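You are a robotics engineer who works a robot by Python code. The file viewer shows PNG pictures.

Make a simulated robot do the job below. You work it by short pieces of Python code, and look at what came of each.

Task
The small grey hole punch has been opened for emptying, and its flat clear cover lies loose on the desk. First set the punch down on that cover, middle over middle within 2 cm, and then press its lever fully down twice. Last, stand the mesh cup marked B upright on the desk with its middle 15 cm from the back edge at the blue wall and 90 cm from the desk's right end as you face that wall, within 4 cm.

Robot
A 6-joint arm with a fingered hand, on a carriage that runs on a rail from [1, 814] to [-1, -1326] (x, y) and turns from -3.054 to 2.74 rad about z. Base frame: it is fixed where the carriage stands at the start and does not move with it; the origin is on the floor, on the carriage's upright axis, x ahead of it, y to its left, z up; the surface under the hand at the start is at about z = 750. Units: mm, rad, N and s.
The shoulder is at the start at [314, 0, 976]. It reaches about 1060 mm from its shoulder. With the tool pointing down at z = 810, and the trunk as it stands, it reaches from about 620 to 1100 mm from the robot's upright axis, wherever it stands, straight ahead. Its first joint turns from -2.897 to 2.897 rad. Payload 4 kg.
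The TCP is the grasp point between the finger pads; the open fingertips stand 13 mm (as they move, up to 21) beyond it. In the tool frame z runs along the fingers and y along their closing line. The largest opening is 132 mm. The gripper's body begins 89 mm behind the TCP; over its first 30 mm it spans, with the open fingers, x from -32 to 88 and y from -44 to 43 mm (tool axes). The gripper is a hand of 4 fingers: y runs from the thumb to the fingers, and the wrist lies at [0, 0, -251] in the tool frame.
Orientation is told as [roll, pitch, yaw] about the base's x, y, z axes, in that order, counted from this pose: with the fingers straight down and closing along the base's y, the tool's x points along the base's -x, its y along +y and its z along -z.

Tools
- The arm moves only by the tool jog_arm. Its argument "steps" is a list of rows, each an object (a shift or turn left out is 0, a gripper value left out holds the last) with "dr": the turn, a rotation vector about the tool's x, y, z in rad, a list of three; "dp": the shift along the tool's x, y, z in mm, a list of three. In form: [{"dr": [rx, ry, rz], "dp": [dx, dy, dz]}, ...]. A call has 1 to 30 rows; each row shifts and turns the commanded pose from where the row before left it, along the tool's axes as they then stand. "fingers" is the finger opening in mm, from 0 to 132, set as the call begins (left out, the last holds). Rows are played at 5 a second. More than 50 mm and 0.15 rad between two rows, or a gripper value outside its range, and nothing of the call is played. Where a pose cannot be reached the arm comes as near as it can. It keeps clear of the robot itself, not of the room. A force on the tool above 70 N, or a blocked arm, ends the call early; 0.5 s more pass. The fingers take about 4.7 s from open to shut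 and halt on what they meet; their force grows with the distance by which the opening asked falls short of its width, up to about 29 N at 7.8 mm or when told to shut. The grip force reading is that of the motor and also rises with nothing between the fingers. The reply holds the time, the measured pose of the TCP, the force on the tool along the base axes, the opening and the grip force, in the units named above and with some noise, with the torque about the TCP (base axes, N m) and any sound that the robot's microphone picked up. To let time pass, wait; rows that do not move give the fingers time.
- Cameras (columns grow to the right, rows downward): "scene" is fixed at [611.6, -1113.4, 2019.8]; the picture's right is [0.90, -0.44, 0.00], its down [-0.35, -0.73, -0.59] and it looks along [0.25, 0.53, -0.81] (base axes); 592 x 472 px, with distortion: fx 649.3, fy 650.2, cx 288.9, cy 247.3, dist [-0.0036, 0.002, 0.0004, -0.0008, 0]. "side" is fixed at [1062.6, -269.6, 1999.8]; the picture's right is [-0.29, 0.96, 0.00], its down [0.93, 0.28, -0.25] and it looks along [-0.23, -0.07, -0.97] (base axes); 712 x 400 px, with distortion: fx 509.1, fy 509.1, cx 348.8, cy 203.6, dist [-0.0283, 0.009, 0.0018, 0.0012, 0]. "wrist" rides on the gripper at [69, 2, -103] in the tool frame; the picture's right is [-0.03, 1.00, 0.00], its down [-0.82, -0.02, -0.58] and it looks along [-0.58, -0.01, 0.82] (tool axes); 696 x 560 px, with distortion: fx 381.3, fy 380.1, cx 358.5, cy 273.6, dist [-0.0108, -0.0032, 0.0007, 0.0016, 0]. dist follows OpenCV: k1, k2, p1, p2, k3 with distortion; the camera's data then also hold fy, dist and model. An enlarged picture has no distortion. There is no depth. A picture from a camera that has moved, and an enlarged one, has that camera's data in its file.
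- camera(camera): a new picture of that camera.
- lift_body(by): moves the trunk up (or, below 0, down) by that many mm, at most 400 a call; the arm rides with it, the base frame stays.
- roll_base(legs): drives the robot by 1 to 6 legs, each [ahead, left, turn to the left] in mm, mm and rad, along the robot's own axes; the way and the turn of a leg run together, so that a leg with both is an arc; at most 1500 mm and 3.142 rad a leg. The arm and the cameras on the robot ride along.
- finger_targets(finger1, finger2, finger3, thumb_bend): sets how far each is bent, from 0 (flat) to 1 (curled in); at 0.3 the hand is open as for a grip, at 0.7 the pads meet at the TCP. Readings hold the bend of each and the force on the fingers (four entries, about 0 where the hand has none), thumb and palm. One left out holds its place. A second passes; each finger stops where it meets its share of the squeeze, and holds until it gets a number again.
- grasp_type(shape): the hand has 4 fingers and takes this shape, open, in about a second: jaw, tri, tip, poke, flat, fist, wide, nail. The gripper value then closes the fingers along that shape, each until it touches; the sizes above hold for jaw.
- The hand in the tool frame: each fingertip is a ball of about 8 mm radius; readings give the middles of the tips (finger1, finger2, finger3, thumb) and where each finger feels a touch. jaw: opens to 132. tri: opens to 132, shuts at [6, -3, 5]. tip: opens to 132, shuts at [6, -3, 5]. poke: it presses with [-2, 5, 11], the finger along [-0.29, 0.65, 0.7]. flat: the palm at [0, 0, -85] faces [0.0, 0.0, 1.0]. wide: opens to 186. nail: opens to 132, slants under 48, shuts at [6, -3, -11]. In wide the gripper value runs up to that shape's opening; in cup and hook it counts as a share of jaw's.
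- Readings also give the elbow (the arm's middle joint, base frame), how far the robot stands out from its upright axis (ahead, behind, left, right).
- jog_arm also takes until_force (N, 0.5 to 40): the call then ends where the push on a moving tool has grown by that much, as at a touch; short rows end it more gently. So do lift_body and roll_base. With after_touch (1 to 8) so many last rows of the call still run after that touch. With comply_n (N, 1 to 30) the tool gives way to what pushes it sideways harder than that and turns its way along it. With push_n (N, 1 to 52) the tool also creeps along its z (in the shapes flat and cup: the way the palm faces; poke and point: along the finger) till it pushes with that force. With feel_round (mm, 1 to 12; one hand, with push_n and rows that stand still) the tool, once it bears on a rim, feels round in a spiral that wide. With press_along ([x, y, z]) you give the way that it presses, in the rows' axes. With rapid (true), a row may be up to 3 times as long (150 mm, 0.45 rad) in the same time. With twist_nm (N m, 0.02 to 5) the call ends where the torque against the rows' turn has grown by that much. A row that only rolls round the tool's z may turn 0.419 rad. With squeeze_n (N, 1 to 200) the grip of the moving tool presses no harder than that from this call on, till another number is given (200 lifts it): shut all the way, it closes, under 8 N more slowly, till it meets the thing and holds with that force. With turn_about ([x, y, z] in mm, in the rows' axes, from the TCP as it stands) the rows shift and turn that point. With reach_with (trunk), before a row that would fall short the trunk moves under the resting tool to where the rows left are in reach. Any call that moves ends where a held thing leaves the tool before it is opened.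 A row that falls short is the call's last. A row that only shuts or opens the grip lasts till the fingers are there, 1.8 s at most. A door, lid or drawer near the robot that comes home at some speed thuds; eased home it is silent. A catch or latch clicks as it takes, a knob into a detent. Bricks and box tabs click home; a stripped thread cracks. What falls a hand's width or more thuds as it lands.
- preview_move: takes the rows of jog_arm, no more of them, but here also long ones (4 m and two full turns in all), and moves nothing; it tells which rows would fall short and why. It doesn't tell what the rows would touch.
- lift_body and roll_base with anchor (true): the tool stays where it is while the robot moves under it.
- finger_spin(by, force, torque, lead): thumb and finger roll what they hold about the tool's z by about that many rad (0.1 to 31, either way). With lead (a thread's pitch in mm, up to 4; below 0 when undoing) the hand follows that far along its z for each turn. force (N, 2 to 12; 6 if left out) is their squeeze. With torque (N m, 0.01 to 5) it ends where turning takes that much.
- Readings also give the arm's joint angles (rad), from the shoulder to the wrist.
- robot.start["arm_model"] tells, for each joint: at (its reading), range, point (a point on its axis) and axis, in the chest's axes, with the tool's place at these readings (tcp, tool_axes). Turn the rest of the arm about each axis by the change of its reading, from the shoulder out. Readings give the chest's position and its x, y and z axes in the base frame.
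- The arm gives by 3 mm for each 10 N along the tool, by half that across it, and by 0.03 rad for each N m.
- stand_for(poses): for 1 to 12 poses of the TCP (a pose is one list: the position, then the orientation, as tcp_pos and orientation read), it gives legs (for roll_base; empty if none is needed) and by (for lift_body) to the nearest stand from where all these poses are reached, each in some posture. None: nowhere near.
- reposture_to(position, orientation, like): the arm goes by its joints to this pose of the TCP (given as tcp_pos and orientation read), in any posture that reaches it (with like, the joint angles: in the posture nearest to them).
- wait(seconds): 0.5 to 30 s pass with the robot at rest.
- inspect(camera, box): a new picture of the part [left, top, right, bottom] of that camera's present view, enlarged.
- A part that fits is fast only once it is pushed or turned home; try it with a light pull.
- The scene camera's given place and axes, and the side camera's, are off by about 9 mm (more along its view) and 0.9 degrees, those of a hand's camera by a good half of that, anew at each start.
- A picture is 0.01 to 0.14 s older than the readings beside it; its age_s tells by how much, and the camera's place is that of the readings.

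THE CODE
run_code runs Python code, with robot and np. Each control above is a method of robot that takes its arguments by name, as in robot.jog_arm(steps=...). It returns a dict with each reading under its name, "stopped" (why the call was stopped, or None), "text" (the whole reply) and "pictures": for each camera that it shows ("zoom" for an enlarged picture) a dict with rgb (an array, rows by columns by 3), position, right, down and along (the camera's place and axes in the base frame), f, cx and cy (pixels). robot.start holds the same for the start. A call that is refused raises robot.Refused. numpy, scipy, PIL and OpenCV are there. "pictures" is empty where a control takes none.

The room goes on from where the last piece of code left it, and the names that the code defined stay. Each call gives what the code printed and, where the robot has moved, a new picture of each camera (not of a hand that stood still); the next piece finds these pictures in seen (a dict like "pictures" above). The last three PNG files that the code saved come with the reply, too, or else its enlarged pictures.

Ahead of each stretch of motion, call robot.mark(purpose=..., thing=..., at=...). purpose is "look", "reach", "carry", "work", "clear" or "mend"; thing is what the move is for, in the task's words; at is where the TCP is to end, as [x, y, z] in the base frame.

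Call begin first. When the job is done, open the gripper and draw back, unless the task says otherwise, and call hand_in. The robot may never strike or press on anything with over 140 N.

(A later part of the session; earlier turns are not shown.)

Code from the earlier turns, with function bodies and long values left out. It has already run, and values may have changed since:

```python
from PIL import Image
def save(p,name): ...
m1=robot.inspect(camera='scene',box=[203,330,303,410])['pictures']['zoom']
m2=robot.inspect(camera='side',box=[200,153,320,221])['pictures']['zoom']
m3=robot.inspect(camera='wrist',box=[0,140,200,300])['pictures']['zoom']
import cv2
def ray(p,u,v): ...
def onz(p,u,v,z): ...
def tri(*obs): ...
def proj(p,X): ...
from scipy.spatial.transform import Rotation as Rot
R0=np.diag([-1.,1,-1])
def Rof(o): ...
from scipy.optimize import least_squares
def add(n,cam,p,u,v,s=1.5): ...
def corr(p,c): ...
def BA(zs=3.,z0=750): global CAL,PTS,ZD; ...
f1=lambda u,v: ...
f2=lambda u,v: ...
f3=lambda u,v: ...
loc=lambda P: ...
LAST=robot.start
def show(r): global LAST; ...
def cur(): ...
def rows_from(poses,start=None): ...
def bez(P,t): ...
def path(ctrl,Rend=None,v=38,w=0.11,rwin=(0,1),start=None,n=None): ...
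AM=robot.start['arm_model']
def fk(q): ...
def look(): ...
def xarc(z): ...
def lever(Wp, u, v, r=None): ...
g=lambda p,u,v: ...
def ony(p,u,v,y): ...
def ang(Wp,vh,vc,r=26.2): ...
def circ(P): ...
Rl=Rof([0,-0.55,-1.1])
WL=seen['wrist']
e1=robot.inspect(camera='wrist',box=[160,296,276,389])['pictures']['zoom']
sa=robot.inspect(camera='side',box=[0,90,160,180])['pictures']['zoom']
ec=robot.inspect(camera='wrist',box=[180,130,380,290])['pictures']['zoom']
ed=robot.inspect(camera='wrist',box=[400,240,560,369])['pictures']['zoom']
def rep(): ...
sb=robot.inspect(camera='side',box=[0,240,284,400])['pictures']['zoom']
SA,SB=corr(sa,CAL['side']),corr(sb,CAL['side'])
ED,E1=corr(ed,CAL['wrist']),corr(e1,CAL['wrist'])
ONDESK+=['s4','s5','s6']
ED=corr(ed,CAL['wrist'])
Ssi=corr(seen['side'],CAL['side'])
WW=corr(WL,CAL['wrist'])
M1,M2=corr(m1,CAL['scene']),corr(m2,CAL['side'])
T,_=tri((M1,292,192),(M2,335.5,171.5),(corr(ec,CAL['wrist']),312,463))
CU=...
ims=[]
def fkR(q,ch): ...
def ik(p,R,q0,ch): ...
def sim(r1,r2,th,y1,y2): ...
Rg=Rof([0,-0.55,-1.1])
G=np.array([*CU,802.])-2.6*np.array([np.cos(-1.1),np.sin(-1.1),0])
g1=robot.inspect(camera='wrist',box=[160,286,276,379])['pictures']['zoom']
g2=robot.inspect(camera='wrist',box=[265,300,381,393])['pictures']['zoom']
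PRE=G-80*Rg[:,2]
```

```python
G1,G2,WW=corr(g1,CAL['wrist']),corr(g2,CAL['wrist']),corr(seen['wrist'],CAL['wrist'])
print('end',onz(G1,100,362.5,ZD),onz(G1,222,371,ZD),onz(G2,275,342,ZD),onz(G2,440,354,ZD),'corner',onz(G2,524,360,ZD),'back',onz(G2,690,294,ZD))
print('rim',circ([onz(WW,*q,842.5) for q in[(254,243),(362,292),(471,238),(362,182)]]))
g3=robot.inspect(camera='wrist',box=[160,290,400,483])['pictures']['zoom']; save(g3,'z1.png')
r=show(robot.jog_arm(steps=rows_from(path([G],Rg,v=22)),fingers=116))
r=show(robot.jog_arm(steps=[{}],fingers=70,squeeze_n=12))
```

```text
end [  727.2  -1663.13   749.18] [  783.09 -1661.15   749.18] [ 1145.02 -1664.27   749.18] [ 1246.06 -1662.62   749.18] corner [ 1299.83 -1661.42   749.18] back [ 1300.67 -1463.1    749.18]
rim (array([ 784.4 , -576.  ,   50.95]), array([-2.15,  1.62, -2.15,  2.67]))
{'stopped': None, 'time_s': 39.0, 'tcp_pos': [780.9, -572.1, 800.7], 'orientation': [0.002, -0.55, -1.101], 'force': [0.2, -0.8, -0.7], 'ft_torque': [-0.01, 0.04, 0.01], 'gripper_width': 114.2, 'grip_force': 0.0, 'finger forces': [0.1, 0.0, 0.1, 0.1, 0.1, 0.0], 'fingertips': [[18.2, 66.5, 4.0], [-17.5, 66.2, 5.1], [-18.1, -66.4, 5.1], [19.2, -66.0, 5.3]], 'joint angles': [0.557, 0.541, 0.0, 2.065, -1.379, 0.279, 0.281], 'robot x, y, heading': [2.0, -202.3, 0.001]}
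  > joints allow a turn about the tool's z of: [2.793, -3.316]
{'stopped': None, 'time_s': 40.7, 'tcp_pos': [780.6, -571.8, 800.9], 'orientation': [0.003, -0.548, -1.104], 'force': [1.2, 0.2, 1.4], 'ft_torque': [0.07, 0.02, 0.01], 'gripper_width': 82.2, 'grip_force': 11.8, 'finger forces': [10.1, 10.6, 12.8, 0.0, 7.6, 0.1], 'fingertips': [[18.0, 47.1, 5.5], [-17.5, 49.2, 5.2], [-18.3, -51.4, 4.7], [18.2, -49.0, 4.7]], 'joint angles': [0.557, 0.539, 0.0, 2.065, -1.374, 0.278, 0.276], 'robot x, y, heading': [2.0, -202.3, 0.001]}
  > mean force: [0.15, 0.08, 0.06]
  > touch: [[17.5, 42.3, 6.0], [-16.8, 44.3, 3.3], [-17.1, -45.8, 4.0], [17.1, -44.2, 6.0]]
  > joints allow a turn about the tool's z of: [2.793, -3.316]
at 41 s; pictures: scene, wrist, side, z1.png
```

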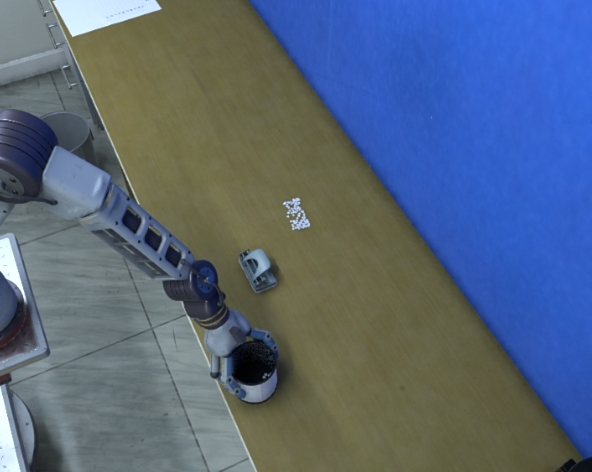

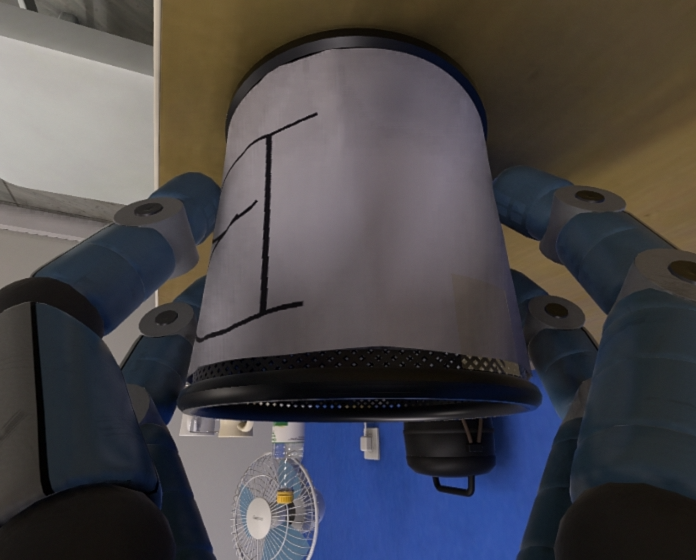

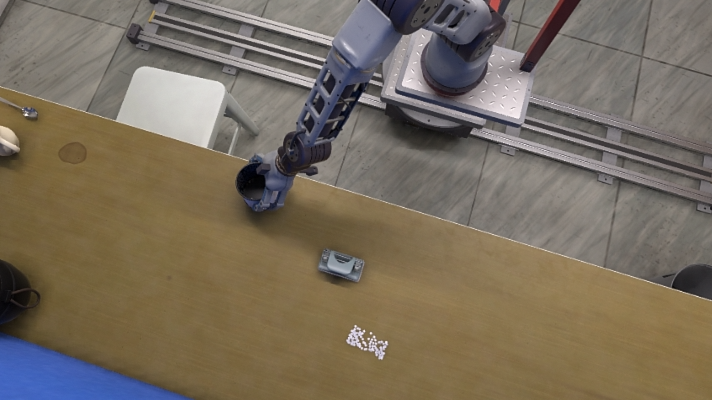

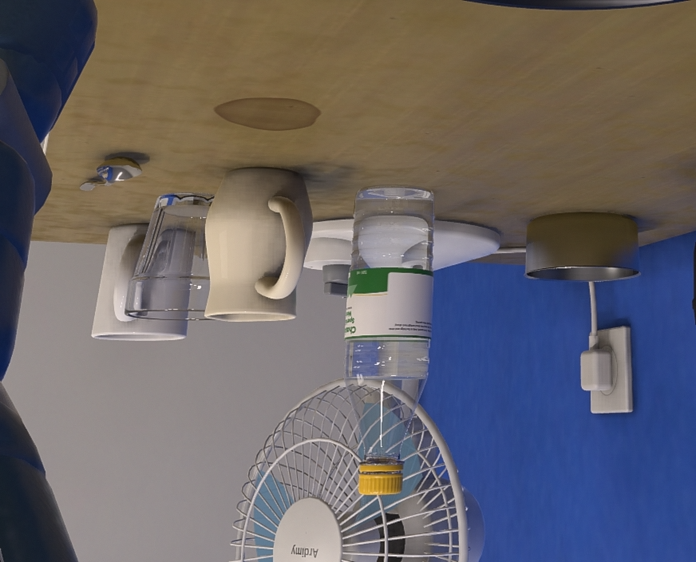

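```python
TG=np.array([1147.,-756.,801.])
robot.mark(purpose='carry',thing='mesh cup marked B',at=[float(x) for x in TG])
st_=(np.array([780.9,-571.7,801.0]),Rof([0.002,-0.549,-1.102]))
r=show(robot.jog_arm(steps=rows_from(path([[781,-571.7,845],[805,-573,852]],Rof([0.002,-0.549,-1.07]),start=st_,v=24),st_)))
assert r['stopped'] is None and r['grip_force']>8
r=show(robot.roll_base(legs=[[0,-183,0]]))
assert r['stopped'] is None and r['grip_force']>8
Rt=Rof([0.002,-0.549,-0.47])
PT=path([[1050,-756,858],[1147,-756,868],[1147,-756,815]],Rt,v=28,rwin=(0.15,0.9))
pv=robot.preview_move(steps=rows_from(PT+[(TG-[0,0,3],Rt)])); print(pv['text'])
assert 'every row' in pv['text']
r=show(robot.jog_arm(steps=rows_from(PT)))
```

```text
{'stopped': None, 'time_s': 42.0, 'tcp_pos': [805.7, -574.0, 853.0], 'orientation': [-0.006, -0.55, -1.074], 'force': [0.4, 0.3, -1.3], 'ft_torque': [0.01, 0.0, 0.01], 'gripper_width': 81.9, 'grip_force': 12.0, 'finger forces': [9.6, 10.3, 12.5, 0.1, 7.4, 0.0], 'fingertips': [[18.0, 47.1, 5.5], [-17.5, 49.2, 5.2], [-18.3, -51.4, 4.7], [18.2, -49.0, 4.7]], 'joint angles': [0.538, 0.48, 0.0, 1.979, -0.958, 0.337, -0.171], 'robot x, y, heading': [2.0, -202.3, 0.001]}
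  > touch: [[17.5, 42.1, 6.2], [-17.0, 42.9, 3.7], [-17.1, -45.8, 3.2], [16.5, -44.0, 5.8]]
  > joints allow a turn about the tool's z of: [3.142, -2.793]
{'stopped': None, 'time_s': 43.7, 'tcp_pos': [804.0, -756.2, 852.6], 'orientation': [-0.003, -0.552, -1.073], 'force': [-0.1, -0.4, -1.0], 'ft_torque': [-0.02, 0.0, 0.0], 'gripper_width': 81.9, 'grip_force': 11.9, 'finger forces': [9.6, 10.3, 12.5, 0.1, 7.4, 0.0], 'fingertips': [[18.0, 47.1, 5.5], [-17.5, 49.2, 5.2], [-18.3, -51.4, 4.7], [18.2, -49.0, 4.7]], 'joint angles': [0.538, 0.478, 0.0, 1.979, -0.96, 0.337, -0.169], 'robot x, y, heading': [0.7, -384.2, 0.003]}
  > touch: [[17.2, 42.6, 6.3], [-17.0, 44.3, 4.4], [-16.7, -46.2, 3.6], [16.7, -44.1, 5.8]]
every row is in reach
fingertips at the last pose, as now bent (base frame): [[1157.0, -708.0, 784.0], [1186.0, -720.0, 803.0], [1140.0, -809.0, 803.0], [1113.0, -793.0, 783.0]]
{'stopped': None, 'time_s': 47.1, 'tcp_pos': [1146.7, -756.3, 814.2], 'orientation': [0.0, -0.55, -0.469], 'force': [0.7, -0.2, -0.6], 'ft_torque': [0.02, 0.03, -0.01], 'gripper_width': 81.5, 'grip_force': 12.2, 'finger forces': [9.5, 10.3, 12.6, 0.0, 7.4, 0.0], 'fingertips': [[18.0, 47.1, 5.5], [-17.5, 49.2, 5.2], [-18.3, -51.4, 4.7], [18.2, -49.0, 4.7]], 'joint angles': [0.41, 1.199, 0.0, 0.648, -0.047, 0.749, -1.485], 'robot x, y, heading': [-1.3, -389.3, 0.0]}
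  > touch: [[16.8, 41.0, 5.3], [-17.7, 43.2, 3.6], [-17.3, -46.5, 4.2], [17.2, -43.2, 6.4]]
  > joints allow a turn about the tool's z of: [4.363, -1.396]
at 47 s; pictures: scene, wrist, side
```

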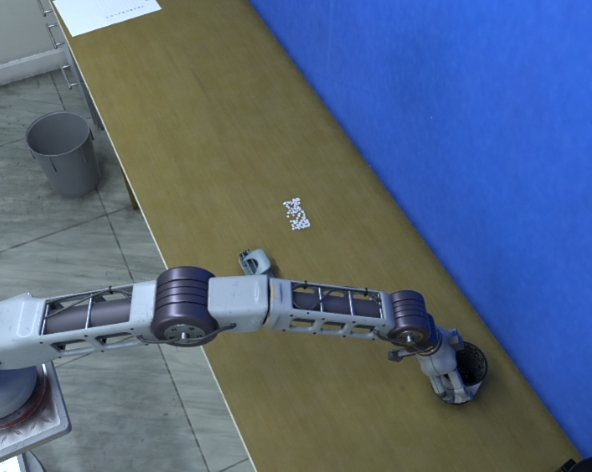

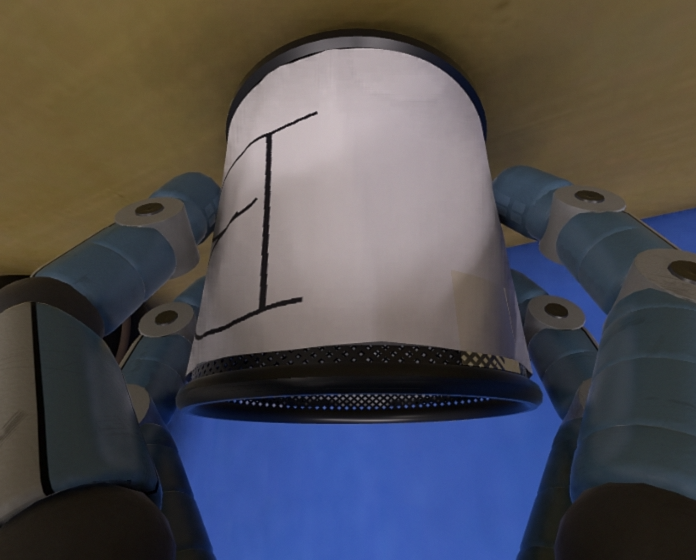

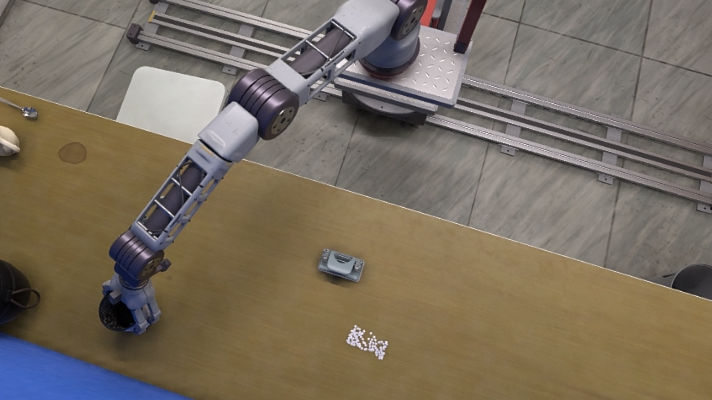

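```python
poses=[([1147,-756.3,z],Rt) for z in (809.5,806,803.5,802,801,800,799,798,797)]
r=show(robot.jog_arm(steps=rows_from(poses),until_force=2.5))
```

```text
{'stopped': "stopped in row 8: the force on the tool changed by as much as was asked; the commanded pose now lies on the row's line, as far along as the tool got", 'time_s': 49.2, 'tcp_pos': [1148.8, -754.9, 802.1], 'orientation': [0.0, -0.548, -0.469], 'force': [0.2, -0.9, 0.7], 'ft_torque': [0.05, 0.1, -0.01], 'gripper_width': 81.5, 'grip_force': 11.9, 'finger forces': [9.9, 10.6, 12.8, 0.1, 7.6, 0.0], 'fingertips': [[18.0, 47.1, 5.5], [-17.5, 49.2, 5.2], [-18.3, -51.4, 4.7], [18.2, -49.0, 4.7]], 'joint angles': [0.41, 1.213, 0.0, 0.651, -0.047, 0.733, -1.484], 'robot x, y, heading': [-1.3, -389.3, 0.0]}
  > touch: [[16.9, 41.3, 6.1], [-16.8, 44.0, 3.6], [-16.9, -46.4, 3.8], [16.6, -45.1, 6.1]]
  > joints allow a turn about the tool's z of: [4.363, -1.396]
  > stopped in row 8: the force on the tool changed by as much as was asked; the commanded pose now lies on the row's line, as far along as the tool got
at 49 s; pictures: scene, wrist, side
```

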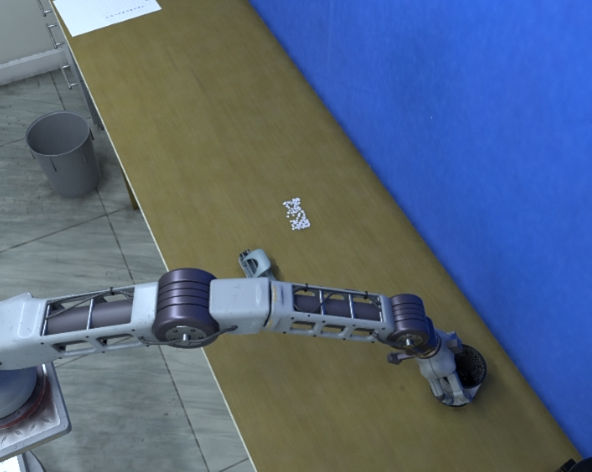

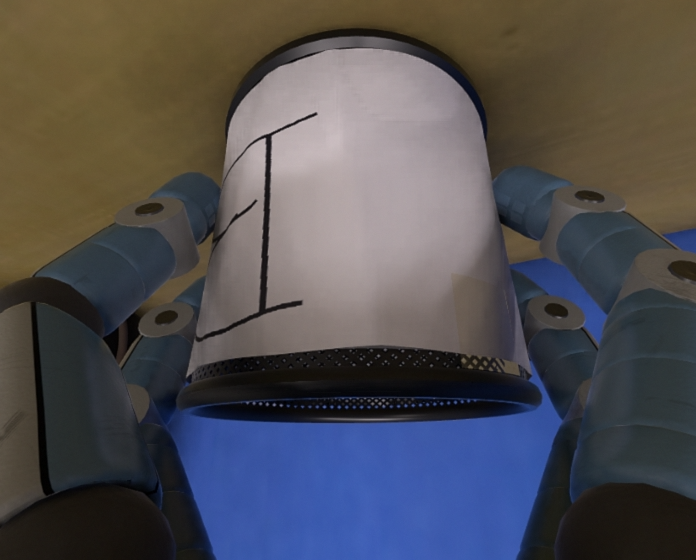

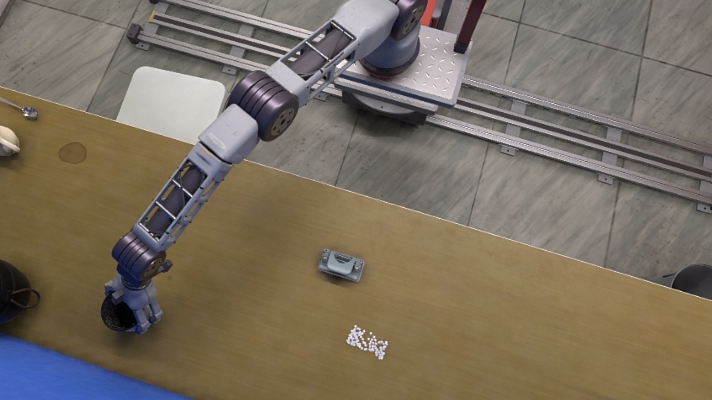

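```python
p,R=cur(); END=np.array([1020.,-692.,925.])
robot.mark(purpose='clear',thing='mesh cup marked B',at=[float(x) for x in END])
r=show(robot.jog_arm(steps=[{}]+rows_from(path([p-100*R[:,2],END],Rt,v=30)),fingers=122))
k1=robot.inspect(camera='scene',box=[400,325,530,429])['pictures']['zoom']; save(k1,'z1.png')
k2=robot.inspect(camera='side',box=[20,275,240,399])['pictures']['zoom']; save(k2,'z2.png')
k3=robot.inspect(camera='side',box=[282,231,402,299])['pictures']['zoom']; save(k3,'z3.png')
```

```text
{'stopped': None, 'time_s': 53.0, 'tcp_pos': [1019.6, -692.6, 925.0], 'orientation': [0.0, -0.549, -0.471], 'force': [0.4, 0.2, 0.1], 'ft_torque': [-0.04, 0.0, -0.01], 'gripper_width': 122.9, 'grip_force': 0.0, 'finger forces': [0.0, 0.1, 0.1, 0.0, 0.0, 0.0], 'fingertips': [[18.1, 69.0, 6.0], [-18.5, 69.6, 5.0], [-17.6, -68.6, 4.7], [18.6, -68.8, 5.0]], 'joint angles': [0.4, 0.658, 0.0, 1.421, -0.075, 0.517, -1.443], 'robot x, y, heading': [-1.3, -389.4, 0.0]}
  > joints allow a turn about the tool's z of: [4.363, -1.571]
at 53 s; pictures: scene, wrist, side, z1.png, z2.png, z3.png
```

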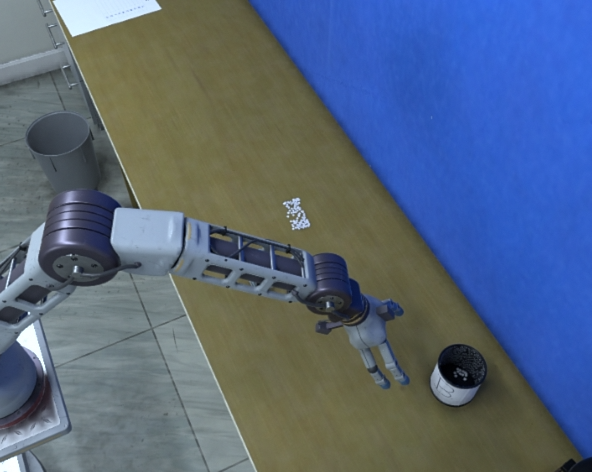

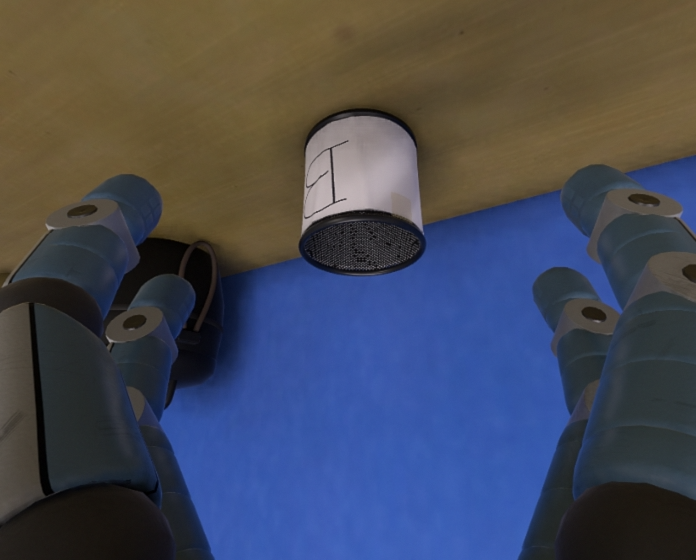

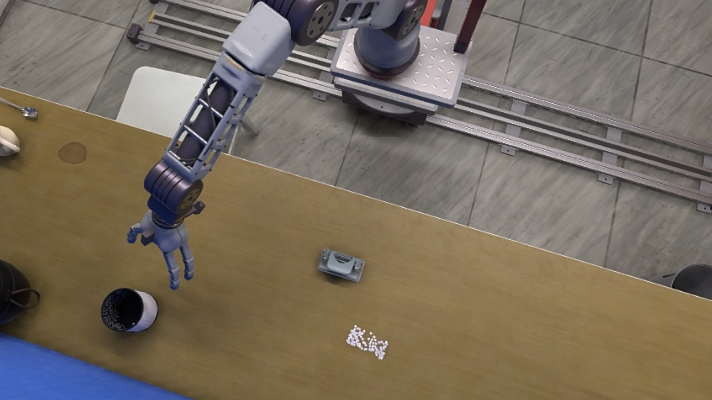

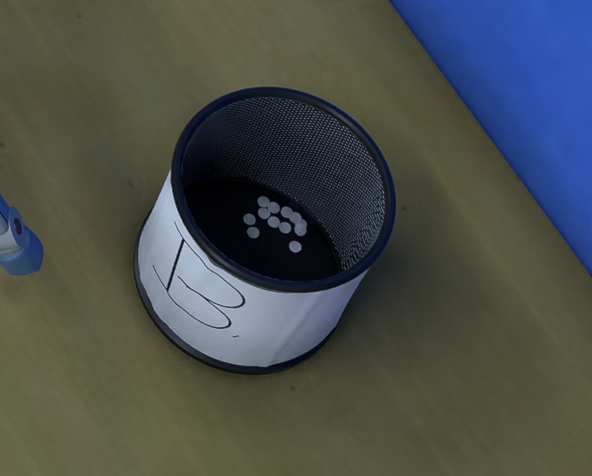

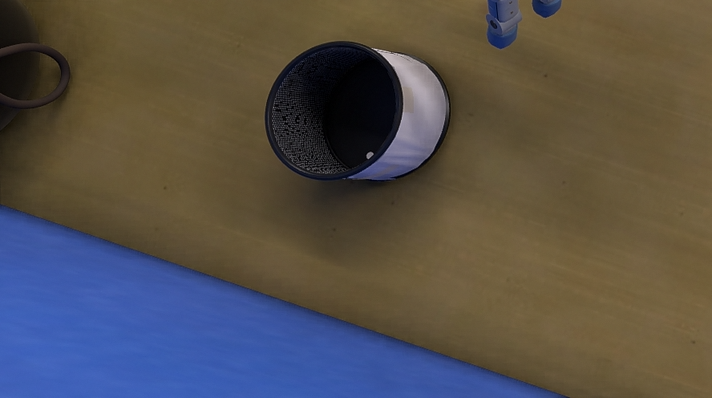

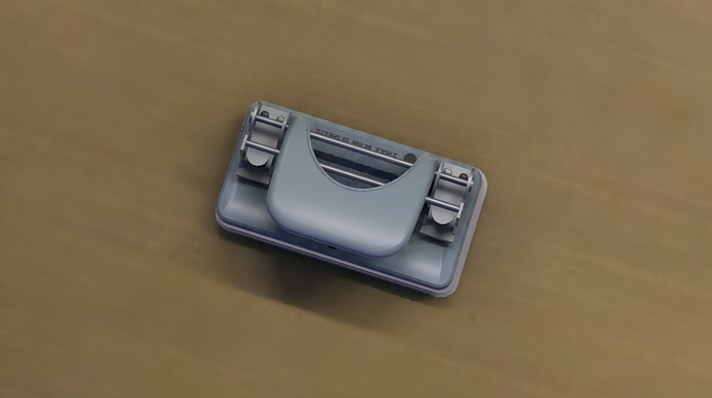

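```python
K1,K2,K3=corr(k1,CAL['scene']),corr(k2,CAL['side']),corr(k3,CAL['side'])
T,e=tri((K1,283.5,190),(K2,334,111)); bk=[onz(K2,0,206,ZD),onz(K2,560,396,ZD),onz(K1,392,0,ZD),onz(K1,591,274,ZD)]
print(T,e,bk,'from back',np.mean([b[0] for b in bk])-T[0],'from end',T[1]+1657)
rv=(onz(K3,264.5,114.5,767.5)+onz(K3,463,176,767.5))/2
print('punch middle',rv+[20,0,0],'cover middle',np.mean([PTS[k] for k in('nearR','nearL','farL','farR')],0))
```

```text
[1153.   -760.82  838.91] [1.1, 1.1] [array([ 1299.92, -1008.98,   749.18]), array([1300.32, -559.78,  749.18]), array([1297.37, -673.15,  749.18]), array([1295.65, -829.65,  749.18])] from back 145.32028876586196 from end 896.1785687044006
punch middle [ 898.39 -327.6   767.5 ] cover middle [ 899.18 -326.4   753.56]
at 53 s; pictures: none, as the robot has not moved
```

Request:
hand_in()

```text
Handed in.
```

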